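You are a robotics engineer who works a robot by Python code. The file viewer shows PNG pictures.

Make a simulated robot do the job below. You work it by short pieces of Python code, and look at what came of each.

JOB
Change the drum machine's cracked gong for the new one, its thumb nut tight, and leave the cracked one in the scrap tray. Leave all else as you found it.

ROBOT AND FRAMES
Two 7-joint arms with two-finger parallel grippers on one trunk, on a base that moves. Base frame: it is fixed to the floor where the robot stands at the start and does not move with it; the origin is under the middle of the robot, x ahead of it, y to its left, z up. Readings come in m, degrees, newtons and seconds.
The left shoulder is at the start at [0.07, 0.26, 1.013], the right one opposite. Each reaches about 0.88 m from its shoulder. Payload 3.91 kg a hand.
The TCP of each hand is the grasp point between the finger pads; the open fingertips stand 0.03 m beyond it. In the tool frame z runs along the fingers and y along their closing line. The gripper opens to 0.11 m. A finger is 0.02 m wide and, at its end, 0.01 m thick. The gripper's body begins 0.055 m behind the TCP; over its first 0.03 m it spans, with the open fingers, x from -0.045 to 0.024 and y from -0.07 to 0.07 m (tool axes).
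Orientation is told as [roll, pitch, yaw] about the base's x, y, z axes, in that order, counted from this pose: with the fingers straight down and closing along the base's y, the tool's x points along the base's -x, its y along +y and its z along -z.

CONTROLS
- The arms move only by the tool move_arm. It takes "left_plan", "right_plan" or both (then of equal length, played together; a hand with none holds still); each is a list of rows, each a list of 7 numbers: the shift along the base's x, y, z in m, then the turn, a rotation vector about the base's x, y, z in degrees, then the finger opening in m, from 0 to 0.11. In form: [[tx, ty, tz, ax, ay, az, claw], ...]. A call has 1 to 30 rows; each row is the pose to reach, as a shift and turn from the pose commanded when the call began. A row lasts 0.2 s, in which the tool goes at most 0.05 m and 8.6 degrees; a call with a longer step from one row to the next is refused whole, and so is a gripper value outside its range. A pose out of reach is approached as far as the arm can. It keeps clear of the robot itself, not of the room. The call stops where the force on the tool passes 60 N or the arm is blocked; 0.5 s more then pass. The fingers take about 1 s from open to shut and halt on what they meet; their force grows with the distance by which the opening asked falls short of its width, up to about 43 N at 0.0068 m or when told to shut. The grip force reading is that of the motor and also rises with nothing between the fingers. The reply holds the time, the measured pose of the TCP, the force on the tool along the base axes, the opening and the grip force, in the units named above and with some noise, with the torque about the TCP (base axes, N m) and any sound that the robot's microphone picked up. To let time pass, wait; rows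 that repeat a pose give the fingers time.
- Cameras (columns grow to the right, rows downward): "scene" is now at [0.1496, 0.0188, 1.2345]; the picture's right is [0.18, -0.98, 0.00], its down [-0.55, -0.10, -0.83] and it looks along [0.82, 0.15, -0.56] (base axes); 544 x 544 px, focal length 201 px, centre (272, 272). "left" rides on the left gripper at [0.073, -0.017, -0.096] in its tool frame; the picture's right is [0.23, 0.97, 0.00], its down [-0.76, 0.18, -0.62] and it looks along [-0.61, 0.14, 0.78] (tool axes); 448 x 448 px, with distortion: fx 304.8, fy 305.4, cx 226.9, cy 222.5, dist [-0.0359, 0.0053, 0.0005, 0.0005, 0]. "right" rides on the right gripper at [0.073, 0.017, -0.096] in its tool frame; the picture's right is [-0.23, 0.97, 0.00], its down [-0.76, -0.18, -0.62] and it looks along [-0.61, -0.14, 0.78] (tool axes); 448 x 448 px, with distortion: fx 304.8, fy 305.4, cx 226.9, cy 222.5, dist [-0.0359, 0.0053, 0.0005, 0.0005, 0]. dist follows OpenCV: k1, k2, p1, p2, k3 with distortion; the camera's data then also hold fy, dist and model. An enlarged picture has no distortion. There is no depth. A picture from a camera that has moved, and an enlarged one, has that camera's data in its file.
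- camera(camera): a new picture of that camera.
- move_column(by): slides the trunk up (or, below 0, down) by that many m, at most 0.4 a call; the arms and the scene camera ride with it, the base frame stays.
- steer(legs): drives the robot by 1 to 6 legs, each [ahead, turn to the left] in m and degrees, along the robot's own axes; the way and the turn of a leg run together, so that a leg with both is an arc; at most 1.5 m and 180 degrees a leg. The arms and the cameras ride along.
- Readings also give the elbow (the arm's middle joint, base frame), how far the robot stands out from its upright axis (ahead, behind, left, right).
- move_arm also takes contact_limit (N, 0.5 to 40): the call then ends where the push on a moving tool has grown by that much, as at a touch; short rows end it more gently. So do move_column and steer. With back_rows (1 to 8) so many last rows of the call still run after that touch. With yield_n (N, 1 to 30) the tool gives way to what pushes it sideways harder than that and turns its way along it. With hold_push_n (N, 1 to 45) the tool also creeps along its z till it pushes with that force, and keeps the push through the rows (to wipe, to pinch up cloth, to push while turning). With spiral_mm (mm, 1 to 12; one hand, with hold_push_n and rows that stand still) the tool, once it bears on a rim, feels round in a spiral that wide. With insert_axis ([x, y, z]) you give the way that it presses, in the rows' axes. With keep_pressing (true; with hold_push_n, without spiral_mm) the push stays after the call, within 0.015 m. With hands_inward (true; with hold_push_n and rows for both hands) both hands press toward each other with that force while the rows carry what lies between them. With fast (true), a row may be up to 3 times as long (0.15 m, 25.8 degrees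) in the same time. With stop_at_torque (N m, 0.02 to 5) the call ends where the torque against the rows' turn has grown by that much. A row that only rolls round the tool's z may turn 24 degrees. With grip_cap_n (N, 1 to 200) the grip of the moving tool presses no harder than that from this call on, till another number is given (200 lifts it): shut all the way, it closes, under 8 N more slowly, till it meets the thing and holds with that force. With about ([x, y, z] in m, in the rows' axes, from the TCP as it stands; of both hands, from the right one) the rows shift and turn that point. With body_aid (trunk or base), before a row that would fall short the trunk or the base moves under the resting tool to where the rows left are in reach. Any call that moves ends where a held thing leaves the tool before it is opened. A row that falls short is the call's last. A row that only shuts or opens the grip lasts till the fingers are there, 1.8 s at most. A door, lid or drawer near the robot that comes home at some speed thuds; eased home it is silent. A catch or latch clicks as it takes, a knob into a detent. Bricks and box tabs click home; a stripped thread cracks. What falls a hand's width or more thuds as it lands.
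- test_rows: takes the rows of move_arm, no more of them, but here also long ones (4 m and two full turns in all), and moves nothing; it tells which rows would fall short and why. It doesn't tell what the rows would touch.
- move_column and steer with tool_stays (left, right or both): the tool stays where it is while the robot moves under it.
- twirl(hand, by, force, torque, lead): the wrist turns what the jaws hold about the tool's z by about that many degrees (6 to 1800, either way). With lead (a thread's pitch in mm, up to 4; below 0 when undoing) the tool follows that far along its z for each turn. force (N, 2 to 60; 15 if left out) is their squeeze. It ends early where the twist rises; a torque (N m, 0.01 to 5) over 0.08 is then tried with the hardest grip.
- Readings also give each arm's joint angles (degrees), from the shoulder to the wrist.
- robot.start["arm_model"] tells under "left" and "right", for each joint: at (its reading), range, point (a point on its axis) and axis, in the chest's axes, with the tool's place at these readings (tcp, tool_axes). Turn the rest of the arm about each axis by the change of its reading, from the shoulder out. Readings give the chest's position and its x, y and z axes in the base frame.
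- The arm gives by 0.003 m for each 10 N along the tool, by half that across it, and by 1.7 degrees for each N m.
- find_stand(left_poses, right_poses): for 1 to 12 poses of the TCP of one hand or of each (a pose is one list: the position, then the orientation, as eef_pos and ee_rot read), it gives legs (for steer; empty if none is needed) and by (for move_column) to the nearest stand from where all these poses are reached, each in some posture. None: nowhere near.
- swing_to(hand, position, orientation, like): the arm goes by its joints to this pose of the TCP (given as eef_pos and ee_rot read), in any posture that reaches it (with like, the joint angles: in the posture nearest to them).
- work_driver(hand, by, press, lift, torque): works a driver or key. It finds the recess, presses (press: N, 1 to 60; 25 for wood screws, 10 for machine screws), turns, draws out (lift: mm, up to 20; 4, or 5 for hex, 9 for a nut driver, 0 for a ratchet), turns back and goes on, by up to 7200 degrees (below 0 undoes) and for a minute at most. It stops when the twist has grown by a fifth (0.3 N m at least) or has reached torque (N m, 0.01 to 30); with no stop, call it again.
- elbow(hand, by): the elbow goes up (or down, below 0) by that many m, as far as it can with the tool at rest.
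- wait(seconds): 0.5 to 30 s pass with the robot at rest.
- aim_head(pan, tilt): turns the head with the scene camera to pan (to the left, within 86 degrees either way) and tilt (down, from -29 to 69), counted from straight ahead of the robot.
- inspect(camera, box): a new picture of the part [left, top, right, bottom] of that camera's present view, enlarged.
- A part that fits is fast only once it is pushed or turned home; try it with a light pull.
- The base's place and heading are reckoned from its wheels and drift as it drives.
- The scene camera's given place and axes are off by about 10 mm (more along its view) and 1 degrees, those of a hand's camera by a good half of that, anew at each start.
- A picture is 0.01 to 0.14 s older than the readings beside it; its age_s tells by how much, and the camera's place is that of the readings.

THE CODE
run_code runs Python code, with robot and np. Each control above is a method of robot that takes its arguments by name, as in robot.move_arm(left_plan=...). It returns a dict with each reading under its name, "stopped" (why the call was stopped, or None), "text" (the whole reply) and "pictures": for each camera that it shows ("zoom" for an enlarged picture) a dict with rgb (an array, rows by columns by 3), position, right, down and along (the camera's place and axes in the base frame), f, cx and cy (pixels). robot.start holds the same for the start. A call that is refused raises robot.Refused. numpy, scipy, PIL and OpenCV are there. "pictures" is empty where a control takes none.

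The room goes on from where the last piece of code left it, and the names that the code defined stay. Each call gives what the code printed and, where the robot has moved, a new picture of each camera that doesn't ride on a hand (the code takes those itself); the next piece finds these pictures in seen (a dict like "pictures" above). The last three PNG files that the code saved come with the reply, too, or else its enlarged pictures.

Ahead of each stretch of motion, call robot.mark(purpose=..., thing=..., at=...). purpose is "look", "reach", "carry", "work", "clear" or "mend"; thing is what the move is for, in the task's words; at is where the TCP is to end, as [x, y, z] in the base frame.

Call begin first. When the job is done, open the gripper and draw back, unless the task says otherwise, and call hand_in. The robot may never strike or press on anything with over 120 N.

Request:
begin()

```text
The code runs in /workdir/runs/start0.
time_s: 0.0
left_eef_pos: [0.5596, 0.245, 1.0533]
left_ee_rot: [0.0, 0.0, -0.1]
left_contact_force: [0.9, -0.2, -0.3]
left_wrist_torque: [-0.02, -0.01, -0.03]
left_finger_gap: 0.1101
left_gripper_force: 0.1
left_joint angles: [139.8, 15.2, -130.8, 74.9, -83.6, 51.5, 134.7]
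left_elbow: [0.3259, 0.3383, 1.2845]
right_eef_pos: [0.3635, -0.1323, 1.0619]
right_ee_rot: [0.0, 0.0, -0.1]
right_contact_force: [0.4, 0.5, -0.6]
right_wrist_torque: [-0.01, 0.0, -0.02]
right_finger_gap: 0.1102
right_gripper_force: 0.1
right_joint angles: [140.7, 22.4, -89.7, 117.7, -83.6, 50.6, -171.5]
right_elbow: [0.3011, -0.3773, 1.291]
trunk travel left (down, up): [-0.523, 0.417]
robot x, y, heading: [0.0003, -0.0014, 0.1]
stands out: [0.614, 0.284, 0.42, 0.433]
chest position: [0.0007, 0.0003, 1.0132]
chest axes: [[1.0, 0.0, -0.0002], [0.0, 1.0, 0.0], [0.0002, 0.0, 1.0]]
head pan, tilt: [10.7, 33.9]
at 0 s; pictures: scene
```

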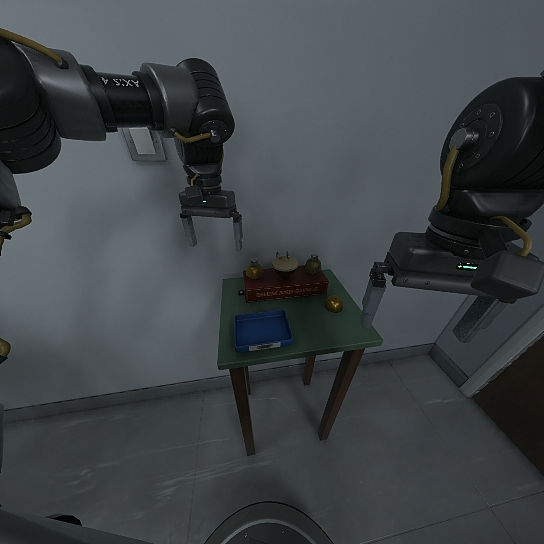

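```python
r=robot.inspect(camera="scene", box=[215,230,375,390])
print(r["text"])
r=robot.inspect(camera="scene", box=[235,235,335,315])
print(r["text"])
print(robot.start.keys())
print(robot.start["arm_model"])
```

```text
3.40 times; it has an f, cx and cy of its own
5.44 times; it has an f, cx and cy of its own
dict_keys(['stopped', 'text', 'time_s', 'left_eef_pos', 'left_ee_rot', 'left_contact_force', 'left_wrist_torque', 'left_finger_gap', 'left_gripper_force', 'left_joint angles', 'left_elbow', 'right_eef_pos', 'right_ee_rot', 'right_contact_force', 'right_wrist_torque', 'right_finger_gap', 'right_gripper_force', 'right_joint angles', 'right_elbow', 'trunk travel left (down, up)', 'robot x, y, heading', 'stands out', 'chest position', 'chest axes', 'head pan, tilt', 'pictures', 'arm_model'])
{'left': {'at': [139.82, 15.18, -130.79, 74.92, -83.65, 51.47, 134.69], 'range': [[-66.0, 170.0], [-23.0, 147.0], [-147.0, 147.0], [2.0, 144.0], [-84.0, 84.0], [-115.0, 115.0], [-172.0, 172.0]], 'point': [[0.0698, 0.1878, 0.0001], [0.0698, 0.2601, 0.0001], [0.1405, 0.2899, 0.0838], [0.3249, 0.3366, 0.2708], [0.5165, 0.2023, 0.2791], [0.5592, 0.2455, 0.2308], [0.5592, 0.2455, 0.1758]], 'axis': [[0.0, -1.0, 0.0], [-0.7641, 0.0, 0.6451], [-0.6226, -0.2618, -0.7375], [0.4682, 0.6304, -0.6191], [-0.438, -0.4429, -0.7823], [-0.7109, 0.7033, -0.0001], [-0.0001, 0.0, 1.0]], 'slides': [False, False, False, False, False, False, False], 'tcp': [0.5592, 0.2455, 0.0408], 'tool_axes': [[-1.0, 0.0001, -0.0001], [0.0001, 1.0, 0.0], [0.0001, 0.0, -1.0]]}, 'right': {'at': [140.74, 22.35, -89.73, 117.72, -83.65, 50.56, -171.52], 'range': [[-66.0, 170.0], [-23.0, 147.0], [-147.0, 147.0], [2.0, 144.0], [-84.0, 84.0], [-115.0, 115.0], [-172.0, 172.0]], 'point': [[0.0698, -0.1878, 0.0001], [0.0698,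 -0.2602, 0.0001], [0.1363, -0.3033, 0.0814], [0.2986, -0.3754, 0.2803], [0.3036, -0.1415, 0.2881], [0.3628, -0.1326, 0.2388], [0.3628, -0.1325, 0.1838]], 'axis': [[0.0, -1.0, 0.0], [0.7743, 0.0, -0.6328], [0.5852, -0.3803, 0.7161], [-0.7755, -0.0044, 0.6314], [0.6283, 0.0936, 0.7723], [-0.1479, 0.989, 0.0005], [0.0, 0.0005, -1.0]], 'slides': [False, False, False, False, False, False, False], 'tcp': [0.3628, -0.1325, 0.0488], 'tool_axes': [[-1.0, -0.0004, 0.0], [-0.0004, 1.0, 0.0005], [0.0, 0.0005, -1.0]]}}
at 0 s; pictures: 002_zoom.png, 003_zoom.png
```

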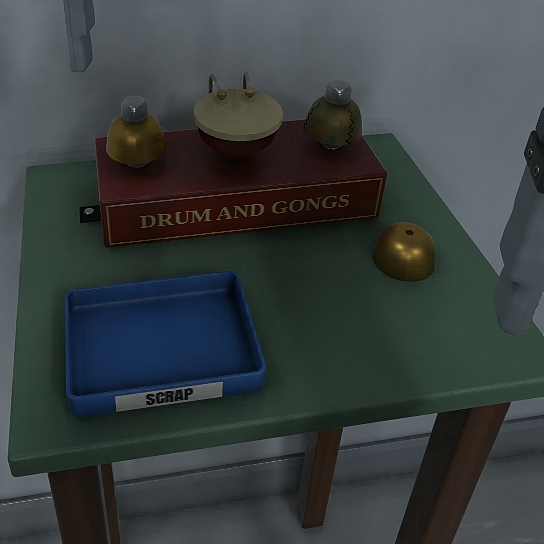

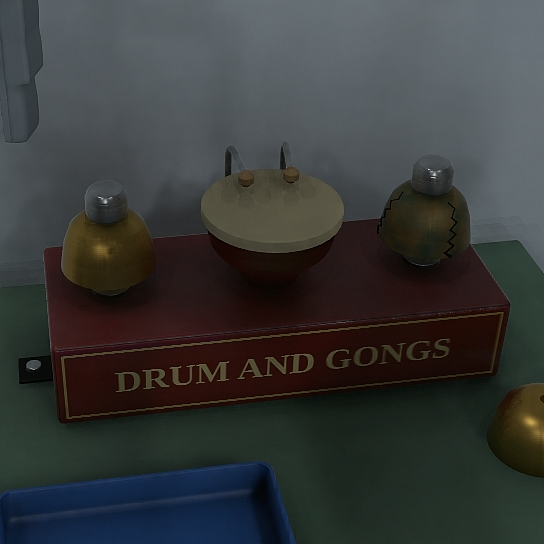

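```python
from PIL import Image
import cv2
def save(p,name,scale=1):
    im=Image.fromarray(np.asarray(p["rgb"]).astype(np.uint8))
    if scale!=1: im=im.resize((int(im.width*scale),int(im.height*scale)),Image.LANCZOS)
    im.save(name)
def meta(p): 
    return {k:(np.round(v,4).tolist() if k!='model' else v) for k,v in p.items() if k!='rgb'}
P={}
for c in ["left","right","scene"]:
    r=robot.camera(camera=c); P[c+'0']=r["pictures"][c]; print(c,meta(P[c+'0']))
save(P['left0'],'l0.png',2); save(P['right0'],'r0.png',2)
```

```text
left {'position': [0.4881, 0.2288, 1.1489], 'right': [-0.227, 0.9739, 0.0005], 'down': [0.7618, 0.1773, 0.623], 'along': [0.6068, 0.1418, -0.7822], 'f': 304.8, 'cx': 226.9, 'cy': 222.5, 'fy': 305.4, 'dist': [-0.0359, 0.0053, 0.0005, 0.0005, 0.0], 'model': 'radial', 'age_s': 0.022}
right {'position': [0.2915, -0.1153, 1.1576], 'right': [0.2263, 0.974, 0.0007], 'down': [0.7626, -0.1776, 0.622], 'along': [0.606, -0.1402, -0.783], 'f': 304.8, 'cx': 226.9, 'cy': 222.5, 'fy': 305.4, 'dist': [-0.0359, 0.0053, 0.0005, 0.0005, 0.0], 'model': 'radial', 'age_s': 0.019}
scene {'position': [0.1496, 0.0188, 1.2345], 'right': [0.185, -0.9827, 0.0], 'down': [-0.5484, -0.1032, -0.8298], 'along': [0.8155, 0.1535, -0.558], 'f': 200.9, 'cx': 272.0, 'cy': 272.0, 'age_s': 0.015}
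at 0 s; pictures: l0.png, r0.png
```

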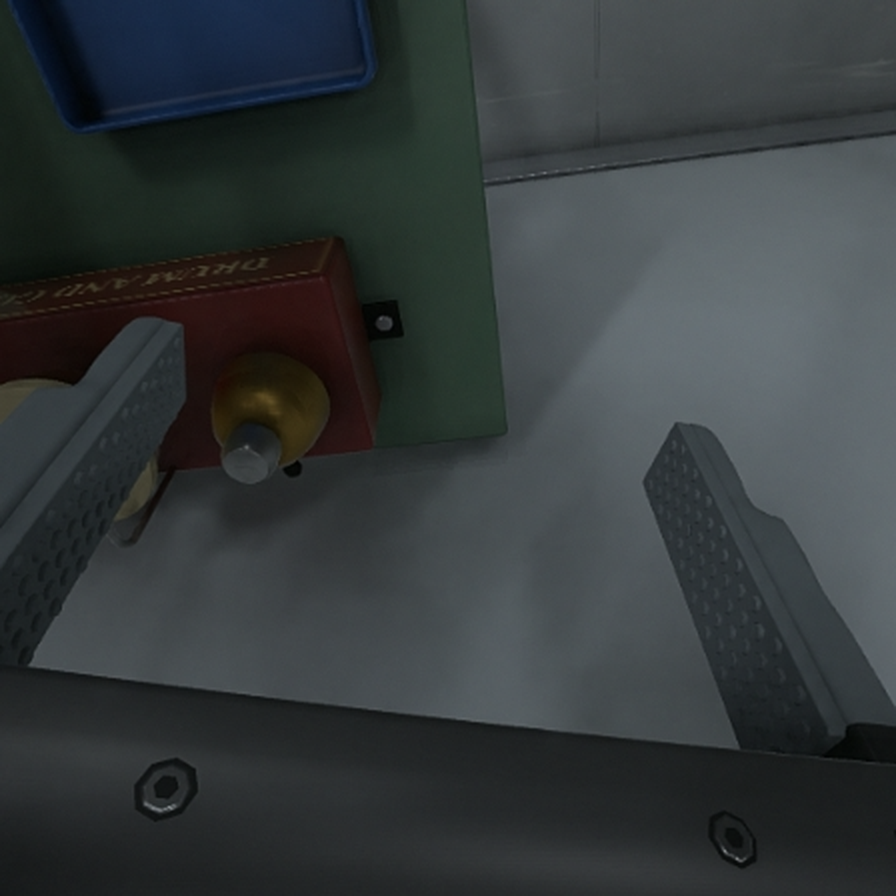

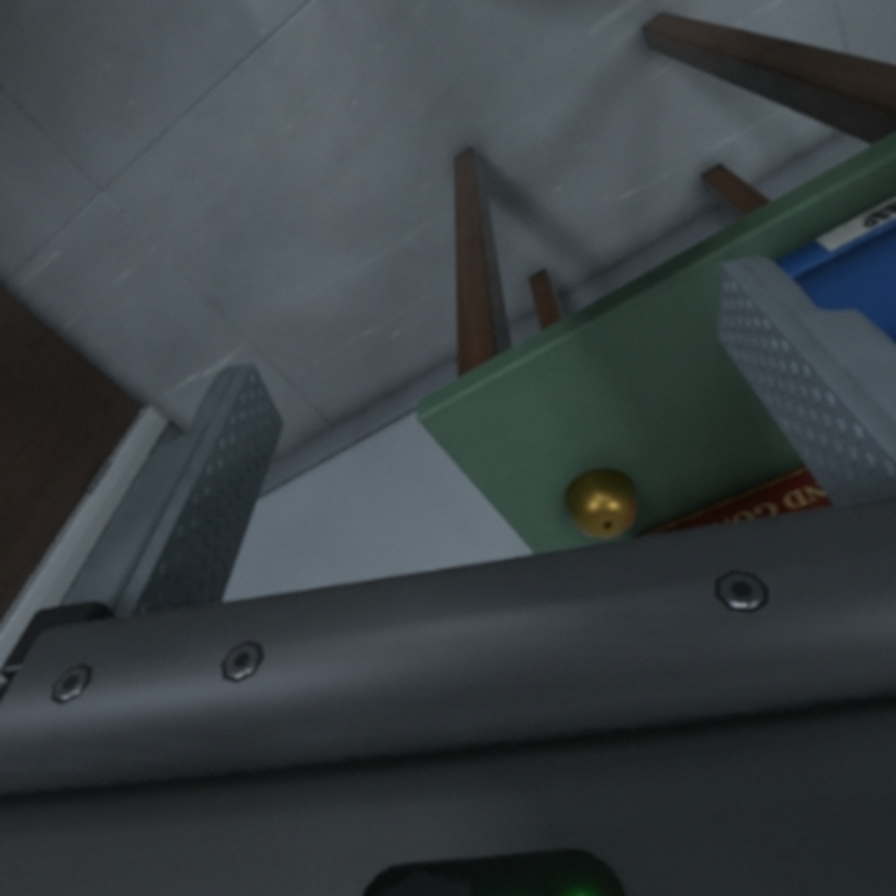

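```python
def ray(p,u,v):
    if 'dist' in p and p.get('dist') is not None and np.any(np.array(p['dist'])!=0):
        K=np.array([[p['f'],0,p['cx']],[0,p.get('fy',p['f']),p['cy']],[0,0,1]])
        xy=cv2.undistortPoints(np.array([[[u,v]]],float),K,np.array(p['dist'],float))[0,0]
    else:
        xy=np.array([(u-p['cx'])/p['f'],(v-p['cy'])/p.get('fy',p['f'])])
    d=np.array(p['right'])*xy[0]+np.array(p['down'])*xy[1]+np.array(p['along'])
    return np.array(p['position'],float), d/np.linalg.norm(d)
def tri(*obs):
    A=np.zeros((3,3));b=np.zeros(3);rs=[ray(*o) for o in obs]
    for o,d in rs:
        M=np.eye(3)-np.outer(d,d);A+=M;b+=M@o
    x=np.linalg.solve(A,b)
    return np.round(x,4),[round(float(np.linalg.norm(np.cross(x-o,d))),4) for o,d in rs]
def onz(p,u,v,z):
    o,d=ray(p,u,v); return np.round(o+d*(z-o[2])/d[2],4)
def proj(p,X):
    X=np.array(X,float)-np.array(p['position']); 
    x=X@np.array(p['right']);y=X@np.array(p['down']);z=X@np.array(p['along'])
    x/=z;y/=z
    if 'dist' in p and p.get('dist') is not None:
        k1,k2,p1,p2,k3=p['dist'];r2=x*x+y*y;s=1+k1*r2+k2*r2*r2+k3*r2**3
        x,y=x*s+2*p1*x*y+p2*(r2+2*x*x),y*s+p1*(r2+2*y*y)+2*p2*x*y
    return np.array([p['cx']+p['f']*x,p['cy']+p.get('fy',p['f'])*y])
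def zoom(cam,box,name):
    r=robot.inspect(camera=cam,box=box); p=r["pictures"]["zoom"]; P[name]=p; return p
zs=zoom('scene',[215,230,375,390],'zs0')
zs2=zoom('scene',[235,235,335,315],'zs1')
print(meta(zs),meta(zs2), zs['rgb'].shape, zs2['rgb'].shape)
L=P['left0'];R=P['right0']
print('nutL top',tri((L,124,232),(zs2,105,189)))
print('screw',tri((L,192.5,161.5),(zs2,34,365)))
print('box top FL corner',tri((L,162,138),(zs2,51,349)))
print('table back left',tri((L,253,216),(zs,26,166)))
print('new gong hole',tri((R,304,262),(zs,409,232)))
print('table FR corner',tri((R,209,207),(P['scene0'],382,340)))
zl=zoom('left',[80,150,190,260],'zl0')
zr=zoom('right',[260,215,340,295],'zr0')
zg=zoom('scene',[290,240,350,320],'zs2')
```

```text
{'position': [0.1496, 0.0188, 1.2345], 'right': [0.185, -0.9827, 0.0], 'down': [-0.5484, -0.1032, -0.8298], 'along': [0.8155, 0.1535, -0.558], 'f': 683.0, 'cx': 193.8, 'cy': 142.8, 'age_s': 0.015} {'position': [0.1496, 0.0188, 1.2345], 'right': [0.185, -0.9827, 0.0], 'down': [-0.5484, -0.1032, -0.8298], 'along': [0.8155, 0.1535, -0.558], 'f': 1092.8, 'cx': 201.3, 'cy': 255.7, 'age_s': 0.015} (544, 544, 3) (544, 544, 3)
nutL top (array([0.7038, 0.1766, 0.9055]), [0.0089, 0.0089])
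screw (array([0.687 , 0.2303, 0.7674]), [0.0041, 0.0041])
box top FL corner (array([0.631 , 0.1947, 0.8319]), [0.0056, 0.0056])
table back left (array([0.7741, 0.3418, 0.7486]), [0.0021, 0.0021])
new gong hole (array([ 0.6218, -0.0796,  0.8476]), [0.0043, 0.0043])
table FR corner (array([ 0.5359, -0.2004,  0.7944]), [0.0025, 0.0025])
at 0 s; pictures: 009_zoom.png, 010_zoom.png, 011_zoom.png
```

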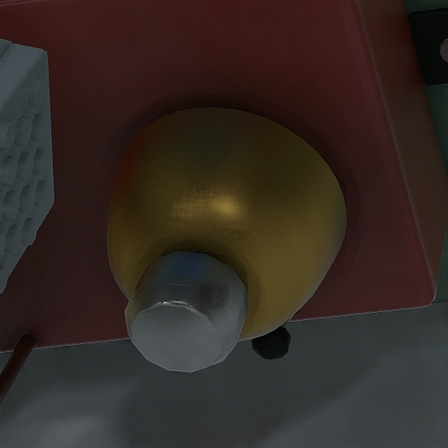

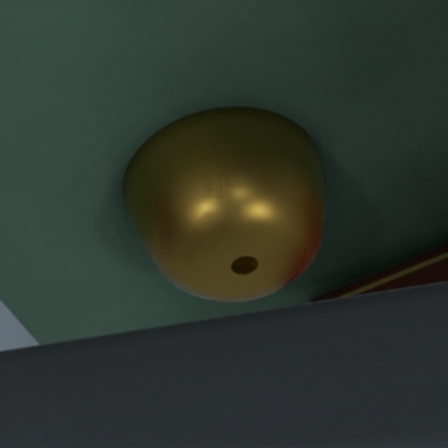

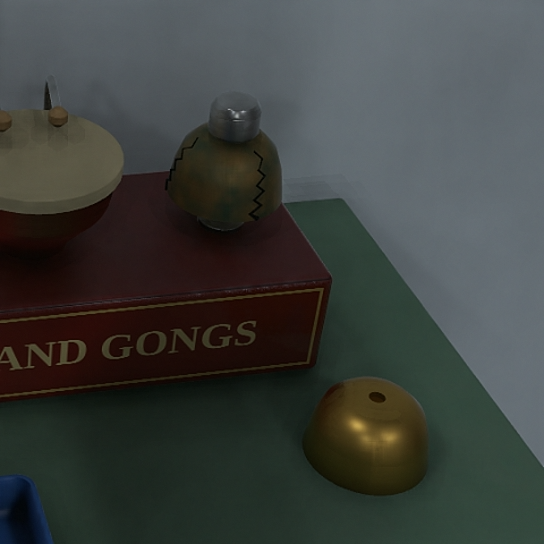

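```python
S=P['scene0']
for z in (0.75,0.77,0.79):
    print(z,[onz(zs,*q,z).tolist() for q in [(8,461),(26,166),(394,133)]],onz(S,382,340,z))
    print('  box bottom front',onz(zs2,59,422,z),onz(zs2,497,374,z))
    print('  tray',[onz(zs,*q,z+0.03).tolist()[:2] for q in [(67,396),(265,369),(235,272),(66,291)]])
for z in (0.89,0.905):
    print('nuts',onz(zs2,105,189,z),onz(zs2,433,163,z))
print('legs floor',onz(S,251,456,0),onz(S,323,441,0),onz(S,307,385,0),onz(S,248,394,0))
print('wall base',onz(S,100,411,0),onz(S,200,392,0),onz(S,400,357,0),onz(S,430,352,0))
for nm,c in (('L',robot.start['left_eef_pos']),('R',robot.start['right_eef_pos'])):
    for sy in (-1,1):
        for sx in (-1,1):
            X=np.array(c)+[sx*0.01,sy*0.055,-0.03]
            print(nm,sy,sx,proj(S,X).round(1), proj(L if nm=='L' else R,X).round(1))
za=zoom('scene',[170,185,260,275],'zsa')
zb=zoom('scene',[345,255,495,405],'zsb')
```

```text
0.75 [[0.411, 0.21, 0.75], [0.7707, 0.3423, 0.75], [0.9282, -0.0993, 0.75]] [ 0.5719 -0.2235  0.75  ]
  box bottom front [0.6509 0.207  0.75  ] [ 0.7525 -0.0736  0.75  ]
  tray [[0.453, 0.1751], [0.5061, 0.028], [0.6092, 0.0663], [0.5572, 0.2128]]
0.77 [[0.4002, 0.2021, 0.77], [0.745, 0.329, 0.77], [0.8961, -0.0944, 0.77]] [ 0.5545 -0.2135  0.77  ]
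  box bottom front [0.6302 0.1992 0.77  ] [ 0.7276 -0.0698  0.77  ]
  tray [[0.4397, 0.1682], [0.4904, 0.0276], [0.5889, 0.0642], [0.5393, 0.2042]]
0.79 [[0.3894, 0.1942, 0.79], [0.7194, 0.3156, 0.79], [0.8639, -0.0895, 0.79]] [ 0.537  -0.2035  0.79  ]
  box bottom front [0.6095 0.1914 0.79  ] [ 0.7028 -0.066   0.79  ]
  tray [[0.4263, 0.1613], [0.4747, 0.0272], [0.5687, 0.0621], [0.5213, 0.1957]]
nuts [0.715  0.1861 0.89  ] [ 0.7863 -0.0138  0.89  ]
nuts [0.6904 0.1788 0.905 ] [ 0.7586 -0.0124  0.905 ]
legs floor [0.4249 0.1703 0.    ] [ 0.5439 -0.1608  0.    ] [ 0.7993 -0.0725  0.    ] [0.6848 0.2609 0.    ]
wall base [0.4524 1.0257 0.    ] [0.6436 0.5391 0.    ] [ 1.102  -0.6823  0.    ] [ 1.1815 -0.8989  0.    ]
L -1 -1 [231.7 245.6] [106.6 133.5]
L -1 1 [234.6 242. ] [107.  173.4]
L 1 -1 [188.6 241.8] [342.1 183.4]
L 1 1 [192.7 238.4] [324.7 215.7]
R -1 -1 [466.9 334.9] [110.4 184.9]
R -1 1 [457.6 322.7] [127.8 217. ]
R 1 -1 [372.4 322.3] [344.8 135.2]
R 1 1 [369.2 311.5] [344.7 174.9]
at 0 s; pictures: 012_zoom.png, 013_zoom.png
```

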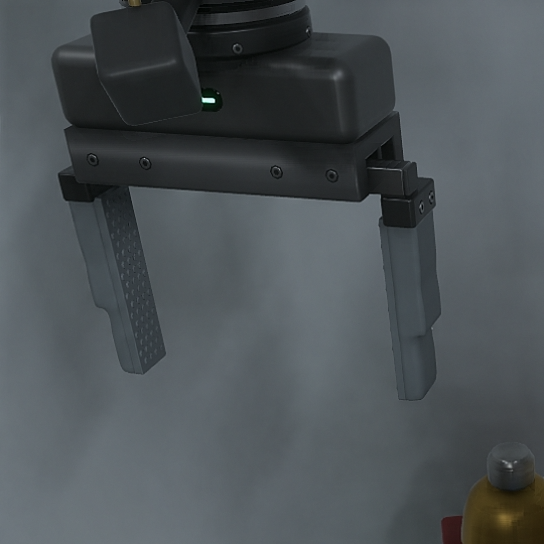

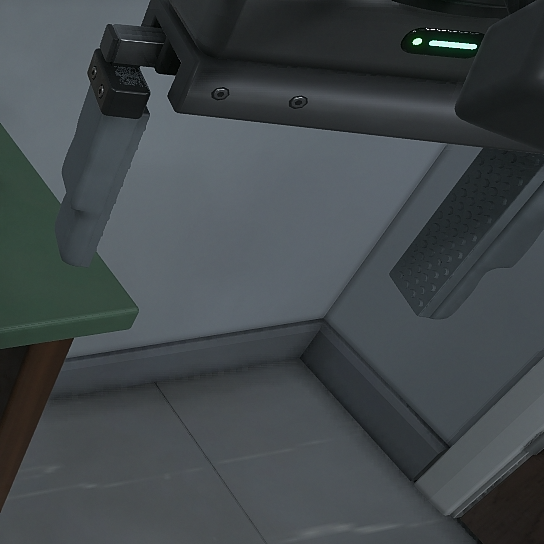

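```python
zoom('left',[40,140,130,230],'zlf1'); zoom('left',[300,190,390,280],'zlf2'); zoom('left',[0,0,260,260],'zl1')
print(onz(S,275,502,0.25),onz(S,275,502,0.35),onz(S,210,540,0.3),onz(S,335,540,0.3))
```

```text
[0.2739 0.0323 0.25  ] [0.2613 0.0309 0.35  ] [0.1647 0.1979 0.3   ] [ 0.2293 -0.1453  0.3   ]
at 0 s; pictures: 014_zoom.png, 015_zoom.png, 016_zoom.png
```

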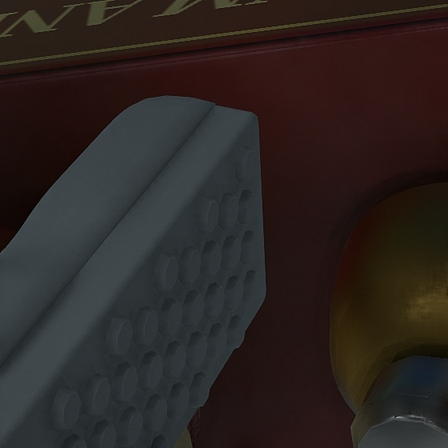

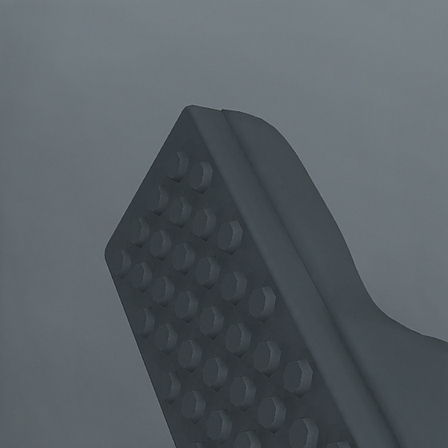

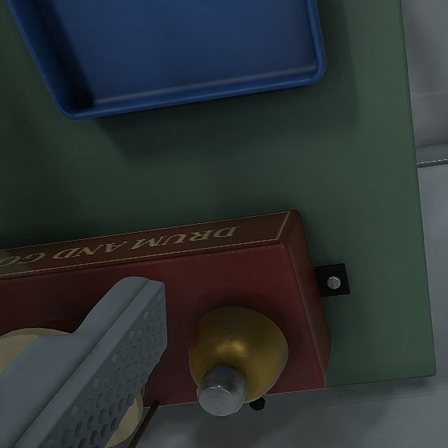

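```python
zoom('right',[80,160,170,250],'zrf1'); zoom('right',[330,110,420,200],'zrf2'); zoom('right',[198,0,448,250],'zr1')
```

```text
at 0 s; pictures: 017_zoom.png, 018_zoom.png, 019_zoom.png
```

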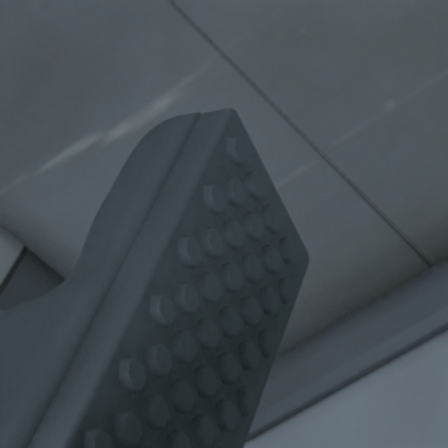

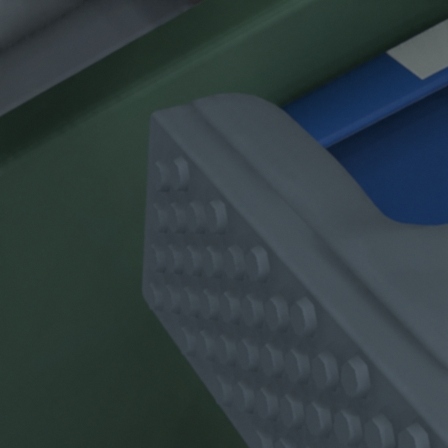

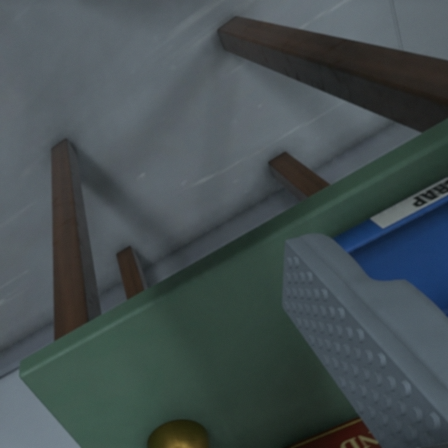

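```python
from scipy.spatial.transform import Rotation as Rot
from scipy.optimize import least_squares
R0=np.diag([-1.,1,-1])
def toolR(rpy): return Rot.from_euler('xyz',rpy,degrees=True).as_matrix()@R0
def camR(p): 
    M=np.array([p['right'],p['down'],p['along']],float).T
    U,_,Vt=np.linalg.svd(M); return U@Vt
def corr(p,c):
    q=dict(p); Rc=camR(p)
    q['position']=np.array(p['position'])+Rc@c[:3]
    Rn=Rc@Rot.from_rotvec(c[3:6]).as_matrix()
    q['right'],q['down'],q['along']=Rn[:,0],Rn[:,1],Rn[:,2]
    return q
st=robot.start
TL=(np.array(st['left_eef_pos']),toolR(st['left_ee_rot'])); TR=(np.array(st['right_eef_pos']),toolR(st['right_ee_rot']))
# finger obs: cam, pic, u,v, tool pose, sx(tool), sy(tool), gap
FO=[('left','zlf1',258,113,TL,1,-1,.11),('left','zlf1',266,301,TL,-1,-1,.11),('left','zlf2',189,104,TL,1,1,.11),('left','zlf2',104,257,TL,-1,1,.11),
('right','zrf1',234,108,TR,1,-1,.11),('right','zrf1',310,259,TR,-1,-1,.11),('right','zrf2',152,114,TR,1,1,.11),('right','zrf2',142,295,TR,-1,1,.11),
('scene','zsa',141,374,TL,1,1,.11),('scene','zsa',166,354,TL,-1,1,.11),('scene','zsa',399,400,TL,1,-1,.11),
('scene','zsb',419,317,TR,1,-1,.11),('scene','zsb',389,275,TR,-1,-1,.11),('scene','zsb',88,266,TR,1,1,.11)]
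OB={'nutL':[('left','zl0',181,335),('scene','zs1',105,190)],
'screw':[('left','zl1',335,284),('scene','zs1',34,365)],
'boxFL':[('left','zl1',283,241),('scene','zs1',51,349)],
'boxBL':[('left','zl0',434,304),('scene','zs1',44,249)],
'boxFLb':[('left','zl1',297,210),('scene','zs1',59,422)],
'tabBL':[('left','zl1',436,375),('scene','zs0',26,166)],
'hole':[('right','zr0',244,265),('scene','zs2',377,397)],
'tabFR':[('right','zr1',20,374),('scene','zsb',138,311)],
'lab1':[('right','zr1',370,218),('scene','zs0',223,397)],
'lab2':[('right','zr1',382,228),('scene','zs0',222,382)],
'legFR':[('right','zr1',68,139),('scene','scene0',326,440)],
'legFL':[('right','zr1',237,17),('scene','scene0',254,455)],
}
ZC={'legFR':0,'legFL':0}
SAMEZ=[['tabBL','tabFR','boxFLb'],['boxFL','boxBL']]
def BA(FO,OB,ZC={},SAMEZ=[],verbose=True):
    cams=['scene','left','right']; names=list(OB)
    X0=[tri(*[(P[o[1]],o[2],o[3]) for o in OB[n]])[0] for n in names]
    x0=np.concatenate([np.zeros(18),[0.01,0.03],np.ravel(X0)])
    def res(x,det=False):
        C={c:x[6*i:6*i+6] for i,c in enumerate(cams)}; hw,tz=x[18:20]; X=dict(zip(names,x[20:].reshape(-1,3)))
        r=[];D=[]
        for c in cams:
            s=1 if c=='scene' else 0.6
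            r+=list(C[c][:3]/(np.array([.008,.008,.012])*s))+list(C[c][3:]/(np.radians(0.8)*s))
        r+=[(hw-.01)/.0005,(tz-.03)/.001]
        for c,pn,u,v,T,sx,sy,g in FO:
            p=P[pn]; Xw=T[0]+T[1]@np.array([sx*hw,sy*g/2,tz]); e=(proj(corr(p,C[c]),Xw)-[u,v])/p['f']*300
            r+=list(e/1.0); D.append((pn,e.round(1)))
        for n in names:
            for o in OB[n]:
                c,pn,u,v=o[:4]; p=P[pn]; e=(proj(corr(p,C[c]),X[n])-[u,v])/p['f']*300
                r+=list(e/(o[4] if len(o)>4 else 1.0)); D.append((n,pn,e.round(1)))
            if n in ZC: r.append((X[n][2]-ZC[n])/.005)
        for g in SAMEZ:
            for n in g[1:]: r.append((X[n][2]-X[g[0]][2])/.002)
        return (C,X,D,hw,tz) if det else np.array(r)
    s=least_squares(res,x0,loss='soft_l1',x_scale=0.01)
    C,X,D,hw,tz=res(s.x,True)
    if verbose:
        for c in C: print(c,(C[c][:3]*1000).round(1),np.degrees(C[c][3:]).round(2))
        print('hw,tz',hw,tz)
        for n in X: print(n,X[n].round(4))
        print([d for d in D if np.abs(d[-1]).max()>1.0])
    return C,X
C,X=BA(FO,OB,ZC,SAMEZ)
```

```text
scene [  1.8 -10.5 -13.2] [ 0.13 -0.78 -0.35]
left [  2.7 -12.8   6.1] [0.16 0.43 0.16]
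right [-4.4  0.1 -1.4] [-0.85 -1.   -0.04]
hw,tz 0.009672967924956196 0.029983457700034927
nutL [0.6733 0.1821 0.9278]
screw [0.6579 0.2317 0.8009]
boxFL [0.6075 0.1984 0.8584]
boxBL [0.7088 0.2373 0.8581]
boxFLb [0.6106 0.1987 0.7994]
tabBL [0.7228 0.3279 0.799 ]
hole [ 0.6787 -0.0877  0.8091]
tabFR [ 0.5426 -0.2108  0.7985]
lab1 [0.4744 0.0609 0.7888]
lab2 [0.476  0.0622 0.8042]
legFR [ 5.555e-01 -1.684e-01  5.000e-04]
legFL [4.303e-01 1.667e-01 4.000e-04]
[('zsa', array([-1.4, -0.4])), ('tabFR', 'zr1', array([ 1.5, -0.2])), ('tabFR', 'zsb', array([ 3.2, -0.2]))]
at 0 s; pictures: none, as the robot has not moved
```

```python
def cz(cam,pn,u,v,z): return onz(corr(P[pn],C[cam]),u,v,z)
nutR=cz('scene','zs2',236,102,0.9278); print('nutR',nutR,'nutL',X['nutL'])
print('new hole',[cz('scene','zs2',377,397,z) for z in (0.83,0.84)],[cz('right','zr0',244,265,z) for z in (0.83,0.84)])
print('tray',[cz('scene','zs0',*q,0.825).tolist() for q in [(67,396),(265,369),(235,272),(66,291)]])
print('tray L',[cz('left','zl1',*q,0.825).tolist() for q in [(68,119),(325,76)]])
print('table',[cz('scene','zs0',*q,0.8).tolist() for q in [(8,461),(26,166),(394,133)]])
print('wall',cz('scene','scene0',100,411,0),cz('scene','scene0',200,392,0),cz('scene','scene0',400,357,0))
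print('base front',cz('scene','scene0',275,502,0.3))
print('drum',cz('scene','zs1',202,212,0.91),cz('scene','zs1',344,208,0.91))
nx,ny=nutR[:2]
for yawL,yawR in ((0,0),(-20,20),(20,20)):
    r=robot.find_stand(left_poses=[[nx,ny,0.90,0,0,yawL],[nx,ny,0.99,0,0,yawL],[0.64,-0.085,0.835,0,0,yawL],[0.51,0.115,0.84,0,0,yawL]],right_poses=[[nx,ny,0.94,0,0,yawR],[nx,ny,1.0,0,0,yawR]])
    print(r['text'])
```

```text
nutR [ 0.744  -0.0051  0.9278] nutL [0.67332692 0.18209972 0.92776767]
new hole [array([ 0.6535, -0.0828,  0.83  ]), array([ 0.6414, -0.0805,  0.84  ])] [array([ 0.6554, -0.0896,  0.83  ]), array([ 0.6443, -0.0905,  0.84  ])]
tray [[0.4282, 0.1682, 0.825], [0.4797, 0.0309, 0.825], [0.5761, 0.0683, 0.825], [0.5257, 0.2051, 0.825]]
tray L [[0.5791, 0.0722, 0.825], [0.5266, 0.2069, 0.825]]
table [[0.3867, 0.1992, 0.8], [0.7212, 0.3281, 0.8], [0.8728, -0.0819, 0.8]]
wall [0.4396 1.0471 0.    ] [0.6406 0.5551 0.    ] [ 1.1218 -0.676   0.    ]
base front [0.2664 0.0337 0.3   ]
drum [0.6895 0.1274 0.91  ] [0.7106 0.0449 0.91  ]
legs: [[0.0, -33.7], [0.2704, 0.0], [0.0, 48.7]]
by: 0.3
legs: [[0.0, -33.7], [0.2704, 0.0], [0.0, 48.7]]
by: 0.1
legs: [[0.0, -18.4], [0.2372, 0.0], [0.0, 18.4]]
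by: 0.3
at 0 s; pictures: scene
```

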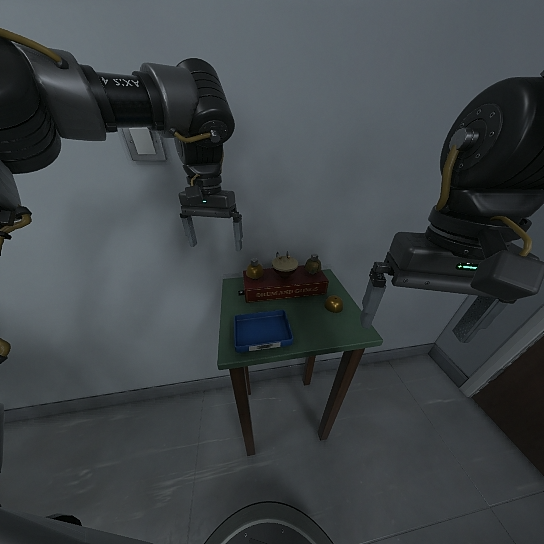

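```python
AM=robot.start['arm_model']
def fk(h,q,full=False):
    m=AM[h]; Rt=np.eye(3); t=np.zeros(3); pts=[];axs=[]
    for i in range(7):
        p=np.array(m['point'][i]);a=np.array(m['axis'][i]);a=a/np.linalg.norm(a)
        pts.append(Rt@p+t);axs.append(Rt@a)
        Ri=Rot.from_rotvec(a*np.radians(q[i]-m['at'][i])).as_matrix()
        t=Rt@(p-Ri@p)+t; Rt=Rt@Ri
    pos=Rt@np.array(m['tcp'])+t; Rr=Rt@np.array(m['tool_axes']).T
    return (pos,Rr,np.array(pts),np.array(axs)) if full else (pos,Rr)
def ik(h,pos,Rd,q0,marg=2):
    rg=np.array(AM[h]['range']);lo=rg[:,0]+marg;hi=rg[:,1]-marg
    q0=np.clip(q0,lo+1e-3,hi-1e-3)
    def f(q):
        p,Rr=fk(h,q); return np.concatenate([(p-pos)*1000,np.degrees(Rot.from_matrix(Rr@Rd.T).as_rotvec())*5,(q-q0)*0.01])
    s=least_squares(f,q0,bounds=(lo,hi),max_nfev=60)
    return s.x,np.linalg.norm(s.fun[:3]),np.linalg.norm(s.fun[3:6])/5
def tochest(p,yaw,stand):
    x,y,hd,z=stand; Rz=Rot.from_euler('z',hd,degrees=True).as_matrix()
    return Rz.T@(np.array(p)-[x,y,z]), Rz.T@toolR([0,0,yaw])
qL=np.array(st['left_joint angles']);qR=np.array(st['right_joint angles'])
for stand in [(0.14,0,0,1.013),(0.17,-0.06,0,1.013),(0.17,-0.06,0,1.113),(0.17,-0.06,-20,1.113),(0.2,-0.1,10,1.013),(0.2,-0.1,10,1.113),(0.2,-0.1,10,1.213),(0.225,-0.15,15,1.113)]:
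    print(stand)
    for h,q0,p,yaw in [('right',qR,[nx,ny,0.94],0),('right',qR,[nx,ny,1.0],0),('left',qL,[nx,ny,0.90],0),('left',qL,[nx,ny,0.99],0),('left',qL,[0.645,-0.087,0.835],0),('left',qL,[0.50,0.118,0.84],0)]:
        q,e1,e2=ik(h,*tochest(p,yaw,stand),q0); print('   ',h,np.round(p,2),q.round(0),round(e1,1),round(e2,1))
```

```text
(0.14, 0, 0, 1.013)
    right [ 0.74 -0.01  0.94] [ 134.  -13. -145.   73.  -29.   56. -170.] 14.3 3.3
    right [ 0.74 -0.01  1.  ] [ 139.  -13. -145.   70.  -29.   63. -170.] 18.8 4.3
    left [ 0.74 -0.01  0.9 ] [ 118.  -14. -125.   53.  -73.   47.  156.] 0.0 0.0
    left [ 0.74 -0.01  0.99] [ 128.  -20. -141.   46.  -68.   69.  153.] 0.0 0.0
    left [ 0.64 -0.09  0.84] [ 108.  -16. -102.   65.  -82.   24.  170.] 7.5 1.5
    left [0.5  0.12 0.84] [107.  24. -95. 116. -82.  24. 170.] 76.1 15.5
(0.17, -0.06, 0, 1.013)
    right [ 0.74 -0.01  0.94] [ 133.  -20. -143.   65.  -32.   62. -170.] 0.0 0.0
    right [ 0.74 -0.01  1.  ] [ 137.  -21. -145.   61.  -31.   70. -170.] 2.1 0.5
    left [ 0.74 -0.01  0.9 ] [ 121.    0. -117.   76.  -72.   36.  164.] 0.0 0.0
    left [ 0.74 -0.01  0.99] [ 129.   -4. -121.   66.  -78.   49.  154.] 0.0 0.0
    left [ 0.64 -0.09  0.84] [ 108.   -7. -101.   78.  -82.   24.  170.] 27.6 5.8
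    left [0.5  0.12 0.84] [107.  39. -94. 129. -82.  23. 170.] 78.3 14.9
(0.17, -0.06, 0, 1.113)
    right [ 0.74 -0.01  0.94] [ 123.  -20. -142.   69.  -34.   49. -170.] 0.0 0.0
    right [ 0.74 -0.01  1.  ] [ 129.  -20. -142.   67.  -33.   57. -170.] 0.0 0.0
    left [ 0.74 -0.01  0.9 ] [ 111.    1. -119.   79.  -65.   26.  168.] 0.0 0.0
    left [ 0.74 -0.01  0.99] [ 120.    0. -117.   76.  -71.   35.  165.] 0.0 0.0
    left [ 0.64 -0.09  0.84] [ 93.  -5. -98.  78. -82.   7. 170.] 23.7 4.8
    left [0.5  0.12 0.84] [ 85.  41. -90. 131. -82.   1. 170.] 65.5 13.8
(0.17, -0.06, -20, 1.113)
    right [ 0.74 -0.01  0.94] [ 124.  -21. -125.   77.  -31.   35. -170.] 77.5 15.8
    right [ 0.74 -0.01  1.  ] [ 130.  -21. -125.   75.  -29.   43. -170.] 74.0 14.9
    left [ 0.74 -0.01  0.9 ] [ 105.   34. -104.   97.  -82.   14.  170.] 18.5 4.0
    left [ 0.74 -0.01  0.99] [ 120.   31. -112.   97.  -82.   27.  170.] 16.4 3.5
    left [ 0.64 -0.09  0.84] [ 89.  24. -95.  95. -82.   7. 170.] 62.4 13.5
    left [0.5  0.12 0.84] [ 117.   62. -145.  142.  -51.   -7.  170.] 84.0 14.8
(0.2, -0.1, 10, 1.013)
    right [ 0.74 -0.01  0.94] [ 133.   -9. -132.   78.  -49.   51. -170.] 0.0 0.0
    right [ 0.74 -0.01  1.  ] [ 140.  -11. -137.   74.  -45.   62. -170.] 0.0 0.0
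    left [ 0.74 -0.01  0.9 ] [ 121.   -6. -116.   74.  -70.   37.  160.] 0.0 0.0
    left [ 0.74 -0.01  0.99] [ 130.  -10. -119.   65.  -77.   51.  150.] 0.0 0.0
    left [ 0.64 -0.09  0.84] [108. -11. -98.  83. -82.  22. 170.] 21.3 4.5
    left [0.5  0.12 0.84] [107.  34. -92. 131. -82.  22. 170.] 61.7 11.7
(0.2, -0.1, 10, 1.113)
    right [ 0.74 -0.01  0.94] [ 121.   -7. -127.   81.  -53.   36. -170.] 0.0 0.0
    right [ 0.74 -0.01  1.  ] [ 128.   -8. -129.   80.  -51.   45. -170.] 0.0 0.0
    left [ 0.74 -0.01  0.9 ] [ 111.   -5. -118.   78.  -65.   27.  164.] 0.0 0.0
    left [ 0.74 -0.01  0.99] [ 120.   -6. -116.   75.  -70.   36.  161.] 0.0 0.0
    left [ 0.64 -0.09  0.84] [ 93. -10. -98.  83. -82.   6. 170.] 17.1 3.5
    left [0.5  0.12 0.84] [ 88.  34. -93. 132. -82.   1. 170.] 51.0 10.7
(0.2, -0.1, 10, 1.213)
    right [ 0.74 -0.01  0.94] [ 109.   -8. -129.   79.  -51.   26. -170.] 0.0 0.0
    right [ 0.74 -0.01  1.  ] [ 116.   -7. -127.   81.  -53.   31. -170.] 0.0 0.0
    left [ 0.74 -0.01  0.9 ] [ 100.   -7. -122.   75.  -60.   18.  163.] 0.0 0.0
    left [ 0.74 -0.01  0.99] [ 110.   -6. -118.   78.  -64.   26.  164.] 0.0 0.0
    left [ 0.64 -0.09  0.84] [ 79. -10. -98.  80. -82. -10. 170.] 0.7 0.1
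    left [0.5  0.12 0.84] [ 72.  31. -96. 127. -82. -18. 170.] 30.8 6.9
(0.225, -0.15, 15, 1.113)
    right [ 0.74 -0.01  0.94] [ 115.   -5. -114.   80.  -69.   29. -170.] 0.0 0.0
    right [ 0.74 -0.01  1.  ] [ 123.   -6. -117.   79.  -66.   38. -170.] 0.0 0.0
    left [ 0.74 -0.01  0.9 ] [ 112.   -4. -118.   83.  -64.   25.  162.] 0.0 0.0
    left [ 0.74 -0.01  0.99] [ 121.   -4. -115.   81.  -69.   35.  159.] 0.0 0.0
    left [ 0.64 -0.09  0.84] [ 93.  -7. -97.  91. -82.   5. 170.] 17.0 3.6
    left [0.5  0.12 0.84] [ 122.   21. -145.  140.  -35.   -6.  170.] 26.5 7.1
at 0 s; pictures: none, as the robot has not moved
```

```python
def ikm(h,pos,Rd,q0):
    rg=np.array(AM[h]['range']);lo=rg[:,0];hi=rg[:,1]
    q0=np.clip(q0,lo+1,hi-1)
    def f(q):
        p,Rr=fk(h,q); m=np.minimum(q-lo,hi-q)
        return np.concatenate([(p-pos)*2000,np.degrees(Rot.from_matrix(Rr@Rd.T).as_rotvec())*10,np.exp(-m/8)*3,(q-q0)*0.002])
    s=least_squares(f,q0,bounds=(lo,hi),max_nfev=80)
    return s.x,np.linalg.norm(s.fun[:3])/2,np.minimum(s.x-lo,hi-s.x).min()
for stand in [(0.14,0,0,1.013),(0.14,0,0,1.113),(0.14,0.01,8,1.063),(0.17,-0.06,8,1.063),(0.19,-0.10,12,1.063),(0.19,-0.13,21,1.063)]:
    print(stand)
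    for h,q0,p,yaw in [('right',qR,[nx,ny,0.94],-100),('right',qR,[nx,ny,0.94],-10),('right',qR,[nx,ny,1.0],-50),('left',qL,[nx,ny,0.90],-25),('left',qL,[nx,ny,0.99],-25),('left',qL,[0.645,-0.087,0.835],-25),('left',qL,[0.50,0.118,0.84],-70)]:
        q,e1,e2=ikm(h,*tochest(p,yaw,stand),q0); print('   ',h,np.round(p,2),yaw,q.round(0),round(e1,1),'margin',round(e2,1))
```

```text
(0.14, 0, 0, 1.013)
    right [ 0.74 -0.01  0.94] -100 [ 125.  -14. -132.   56.  -66.   56. -101.] 0.0 margin 8.8
    right [ 0.74 -0.01  0.94] -10 [ 131.  -15. -146.   65.  -36.   61. -169.] 0.1 margin 1.2
    right [ 0.74 -0.01  1.  ] -50 [ 131.  -18. -142.   51.  -61.   70. -151.] 0.1 margin 4.5
    left [ 0.74 -0.01  0.9 ] -25 [ 120.  -14. -130.   57.  -65.   50.  136.] 0.0 margin 9.1
    left [ 0.74 -0.01  0.99] -25 [ 130.  -19. -142.   51.  -60.   69.  136.] 0.1 margin 4.1
    left [ 0.64 -0.09  0.84] -25 [ 114.  -16. -111.   74.  -69.   30.  156.] 0.0 margin 7.4
    left [0.5  0.12 0.84] -70 [ 130.   12. -119.  136.  -50.   15.  139.] 0.0 margin 8.1
(0.14, 0, 0, 1.113)
    right [ 0.74 -0.01  0.94] -100 [ 114.  -11. -126.   61.  -65.   40.  -97.] 0.0 margin 12.5
    right [ 0.74 -0.01  0.94] -10 [ 122.  -14. -144.   69.  -37.   48. -168.] 0.0 margin 3.4
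    right [ 0.74 -0.01  1.  ] -50 [ 121.  -12. -129.   59.  -65.   49. -148.] 0.0 margin 10.8
    left [ 0.74 -0.01  0.9 ] -25 [ 109.  -12. -125.   59.  -65.   35.  138.] 0.0 margin 11.4
    left [ 0.74 -0.01  0.99] -25 [ 119.  -14. -129.   58.  -65.   48.  137.] 0.0 margin 9.5
    left [ 0.64 -0.09  0.84] -25 [ 100.  -16. -112.   71.  -70.   17.  153.] 0.0 margin 7.0
    left [0.5  0.12 0.84] -70 [ 112.   10. -121.  134.  -56.   -2.  137.] 0.0 margin 10.2
(0.14, 0.01, 8, 1.063)
    right [ 0.74 -0.01  0.94] -100 [ 122.    3. -127.   76.  -63.   39.  -90.] 0.0 margin 20.0
    right [ 0.74 -0.01  0.94] -10 [ 129.   -1. -142.   81.  -42.   46. -168.] 0.0 margin 4.0
    right [ 0.74 -0.01  1.  ] -50 [ 129.    0. -130.   72.  -65.   48. -144.] 0.0 margin 17.3
    left [ 0.74 -0.01  0.9 ] -25 [ 116.  -23. -133.   53.  -54.   49.  141.] 12.2 margin 0.0
    left [ 0.74 -0.01  0.99] -25 [ 129.  -23. -142.   56.  -35.   64.  155.] 15.0 margin 0.0
    left [ 0.64 -0.09  0.84] -25 [100. -23. -98.  61. -81.  13. 142.] 14.6 margin 0.0
    left [0.5  0.12 0.84] -70 [ 118.    4. -115.  127.  -56.   10.  132.] 0.0 margin 17.1
(0.17, -0.06, 8, 1.063)
    right [ 0.74 -0.01  0.94] -100 [ 122.   -5. -125.   74.  -62.   41.  -83.] 0.0 margin 17.8
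    right [ 0.74 -0.01  0.94] -10 [ 128.   -8. -137.   78.  -44.   47. -162.] 0.0 margin 9.7
    right [ 0.74 -0.01  1.  ] -50 [ 129.   -7. -127.   70.  -64.   50. -136.] 0.0 margin 15.8
    left [ 0.74 -0.01  0.9 ] -25 [ 116.  -12. -123.   66.  -65.   39.  136.] 0.0 margin 10.9
    left [ 0.74 -0.01  0.99] -25 [ 127.  -15. -128.   61.  -64.   53.  133.] 0.0 margin 8.1
    left [ 0.64 -0.09  0.84] -25 [ 108.  -15. -109.   82.  -69.   20.  155.] 0.0 margin 8.0
    left [0.5  0.12 0.84] -70 [ 125.   10. -126.  138.  -46.    4.  131.] 0.0 margin 5.7
(0.19, -0.1, 12, 1.063)
    right [ 0.74 -0.01  0.94] -100 [ 123.   -4. -123.   78.  -61.   40.  -75.] 0.0 margin 18.7
    right [ 0.74 -0.01  0.94] -10 [ 128.   -6. -132.   81.  -49.   44. -159.] 0.0 margin 13.5
    right [ 0.74 -0.01  1.  ] -50 [ 130.   -6. -125.   74.  -62.   49. -128.] 0.0 margin 17.1
    left [ 0.74 -0.01  0.9 ] -25 [ 117.  -10. -121.   71.  -64.   36.  136.] 0.0 margin 12.9
    left [ 0.74 -0.01  0.99] -25 [ 128.  -12. -125.   67.  -64.   50.  133.] 0.0 margin 10.6
    left [ 0.64 -0.09  0.84] -25 [ 109.  -13. -108.   89.  -68.   19.  156.] 0.0 margin 10.0
    left [0.5  0.12 0.84] -70 [ 127.   12. -129.  140.  -45.    3.  125.] 0.0 margin 3.7
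(0.19, -0.13, 21, 1.063)
    right [ 0.74 -0.01  0.94] -100 [ 124.    4. -124.   85.  -61.   37.  -68.] 0.0 margin 22.7
    right [ 0.74 -0.01  0.94] -10 [ 127.    3. -129.   87.  -55.   39. -156.] 0.0 margin 16.3
    right [ 0.74 -0.01  1.  ] -50 [ 131.    2. -126.   82.  -62.   45. -122.] 0.0 margin 20.8
    left [ 0.74 -0.01  0.9 ] -25 [ 115.  -21. -122.   57.  -67.   42.  123.] 0.0 margin 2.5
    left [ 0.74 -0.01  0.99] -25 [ 129.  -23. -135.   59.  -51.   61.  133.] 0.1 margin 0.2
    left [ 0.64 -0.09  0.84] -25 [ 107.  -19. -106.   81.  -71.   19.  145.] 0.0 margin 3.9
    left [0.5  0.12 0.84] -70 [ 119.   13. -119.  132.  -56.    8.  113.] 0.0 margin 11.6
at 0 s; pictures: none, as the robot has not moved
```

```python
def show(r,keys=None):
    print('stopped:',r['stopped'])
    print(r['text'])
robot.mark(purpose="reach",thing="thumb nut of the cracked gong",at=[float(nx),float(ny),0.94])
r=robot.steer(legs=[[0.145,0]],tool_stays="left"); show(r)
if r['stopped'] is None:
    r=robot.move_column(by=0.10); show(r)
last=r
for c in ["left","right","scene"]:
    P[c+'1']=robot.camera(camera=c)["pictures"][c]
save(P['left1'],'l1.png',2); save(P['right1'],'r1.png',2)
```

```text
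stopped: None
time_s: 3.8
left_eef_pos: [0.5606, 0.2444, 1.0549]
left_ee_rot: [0.1, -0.1, -0.2]
left_contact_force: [-0.9, 0.1, -0.2]
left_wrist_torque: [0.01, -0.02, -0.03]
left_finger_gap: 0.1101
left_gripper_force: 0.1
left_joint angles: [148.1, 32.7, -112.0, 113.7, -83.2, 48.2, 164.2]
left_elbow: [0.4041, 0.4368, 1.293]
right_eef_pos: [0.5076, -0.1345, 1.0621]
right_ee_rot: [0.0, 0.0, -0.1]
right_contact_force: [0.0, -0.7, -0.8]
right_wrist_torque: [-0.01, 0.04, 0.0]
right_finger_gap: 0.1102
right_gripper_force: 0.1
right_joint angles: [140.7, 22.4, -89.7, 117.7, -83.6, 50.5, -171.5]
right_elbow: [0.4447, -0.3774, 1.2946]
trunk travel left (down, up): [-0.523, 0.417]
robot x, y, heading: [0.143, -0.0012, -0.2]
stands out: [0.465, 0.284, 0.515, 0.433]
chest position: [0.1449, -0.0007, 1.0132]
chest axes: [[1.0, -0.0044, 0.0], [0.0044, 1.0, 0.0], [0.0, 0.0, 1.0]]
head pan, tilt: [10.7, 33.9]
stopped: None
time_s: 5.6
left_eef_pos: [0.5606, 0.2429, 1.1535]
left_ee_rot: [0.1, -0.1, -0.3]
left_contact_force: [0.6, -0.2, 0.7]
left_wrist_torque: [0.0, 0.0, 0.0]
left_finger_gap: 0.1101
left_gripper_force: 0.0
left_joint angles: [148.2, 32.7, -111.9, 113.4, -83.6, 48.4, 163.9]
left_elbow: [0.4041, 0.4374, 1.3888]
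right_eef_pos: [0.509, -0.1354, 1.1606]
right_ee_rot: [0.0, 0.1, -0.1]
right_contact_force: [-0.6, -0.1, 0.6]
right_wrist_torque: [-0.01, -0.04, -0.03]
right_finger_gap: 0.1102
right_gripper_force: 0.0
right_joint angles: [140.8, 22.3, -89.8, 117.6, -83.7, 50.7, -171.7]
right_elbow: [0.4445, -0.3763, 1.3911]
trunk travel left (down, up): [-0.623, 0.317]
robot x, y, heading: [0.1429, -0.0012, -0.1]
stands out: [0.465, 0.284, 0.515, 0.433]
chest position: [0.1457, -0.0007, 1.1108]
chest axes: [[1.0, -0.0043, -0.0004], [0.0043, 1.0, -0.0001], [0.0004, 0.0001, 1.0]]
head pan, tilt: [10.7, 33.9]
at 6 s; pictures: scene, l1.png, r1.png
```

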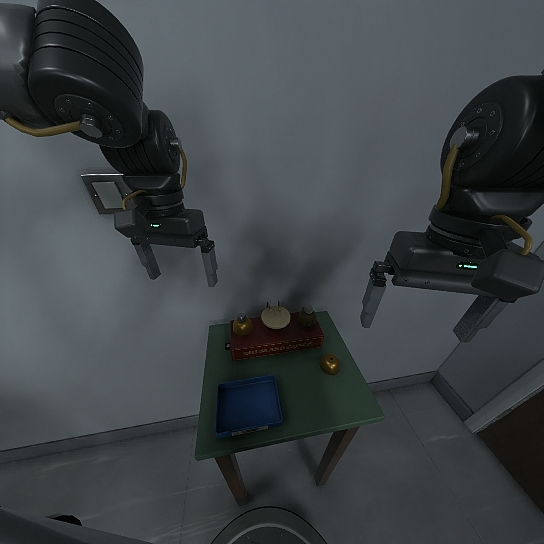

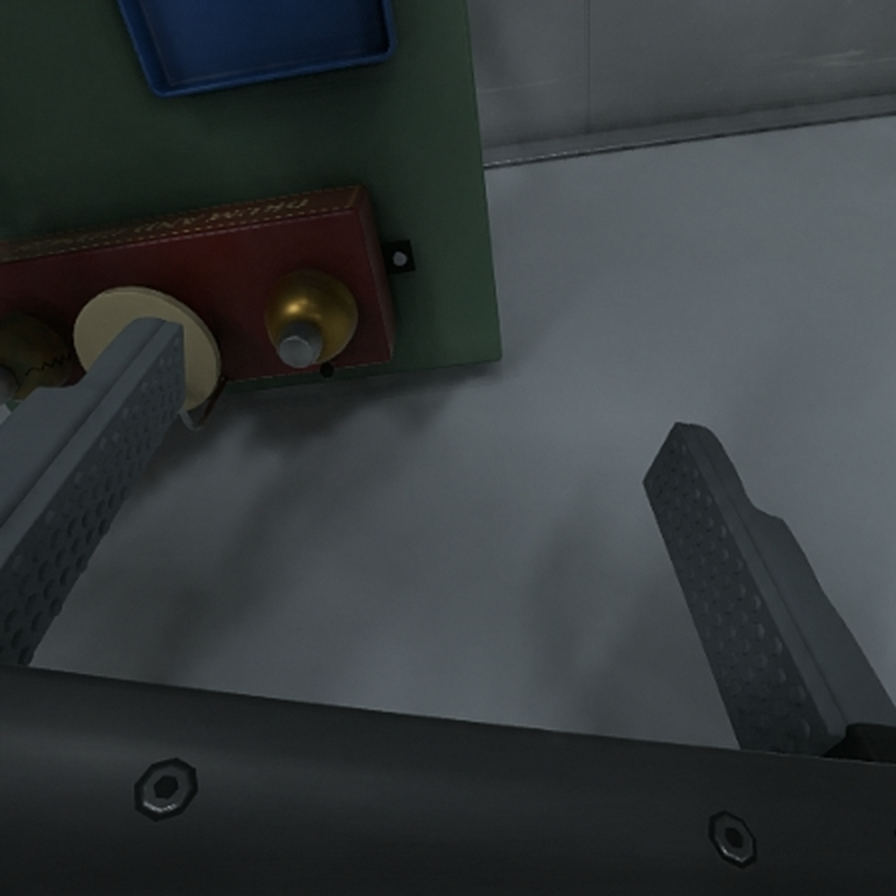

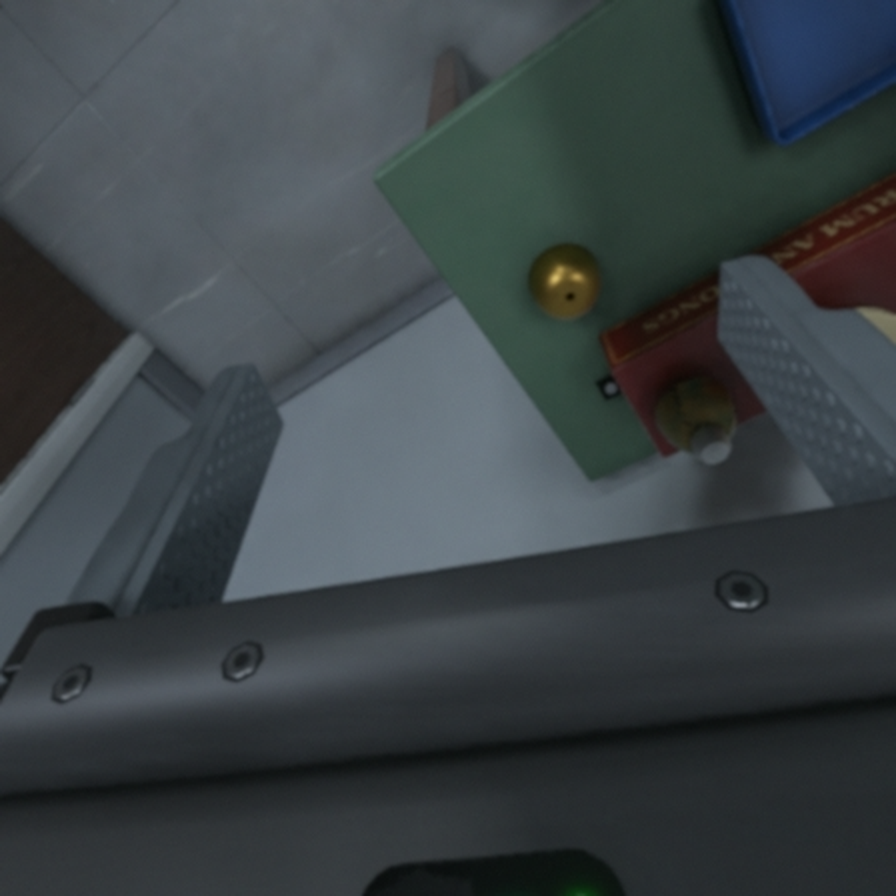

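```python
zoom('scene',[220,295,350,425],'s1a'); zoom('right',[240,100,390,250],'r1a'); zoom('left',[0,70,220,290],'l1a')
```

```text
at 6 s; pictures: 030_zoom.png, 031_zoom.png, 032_zoom.png
```

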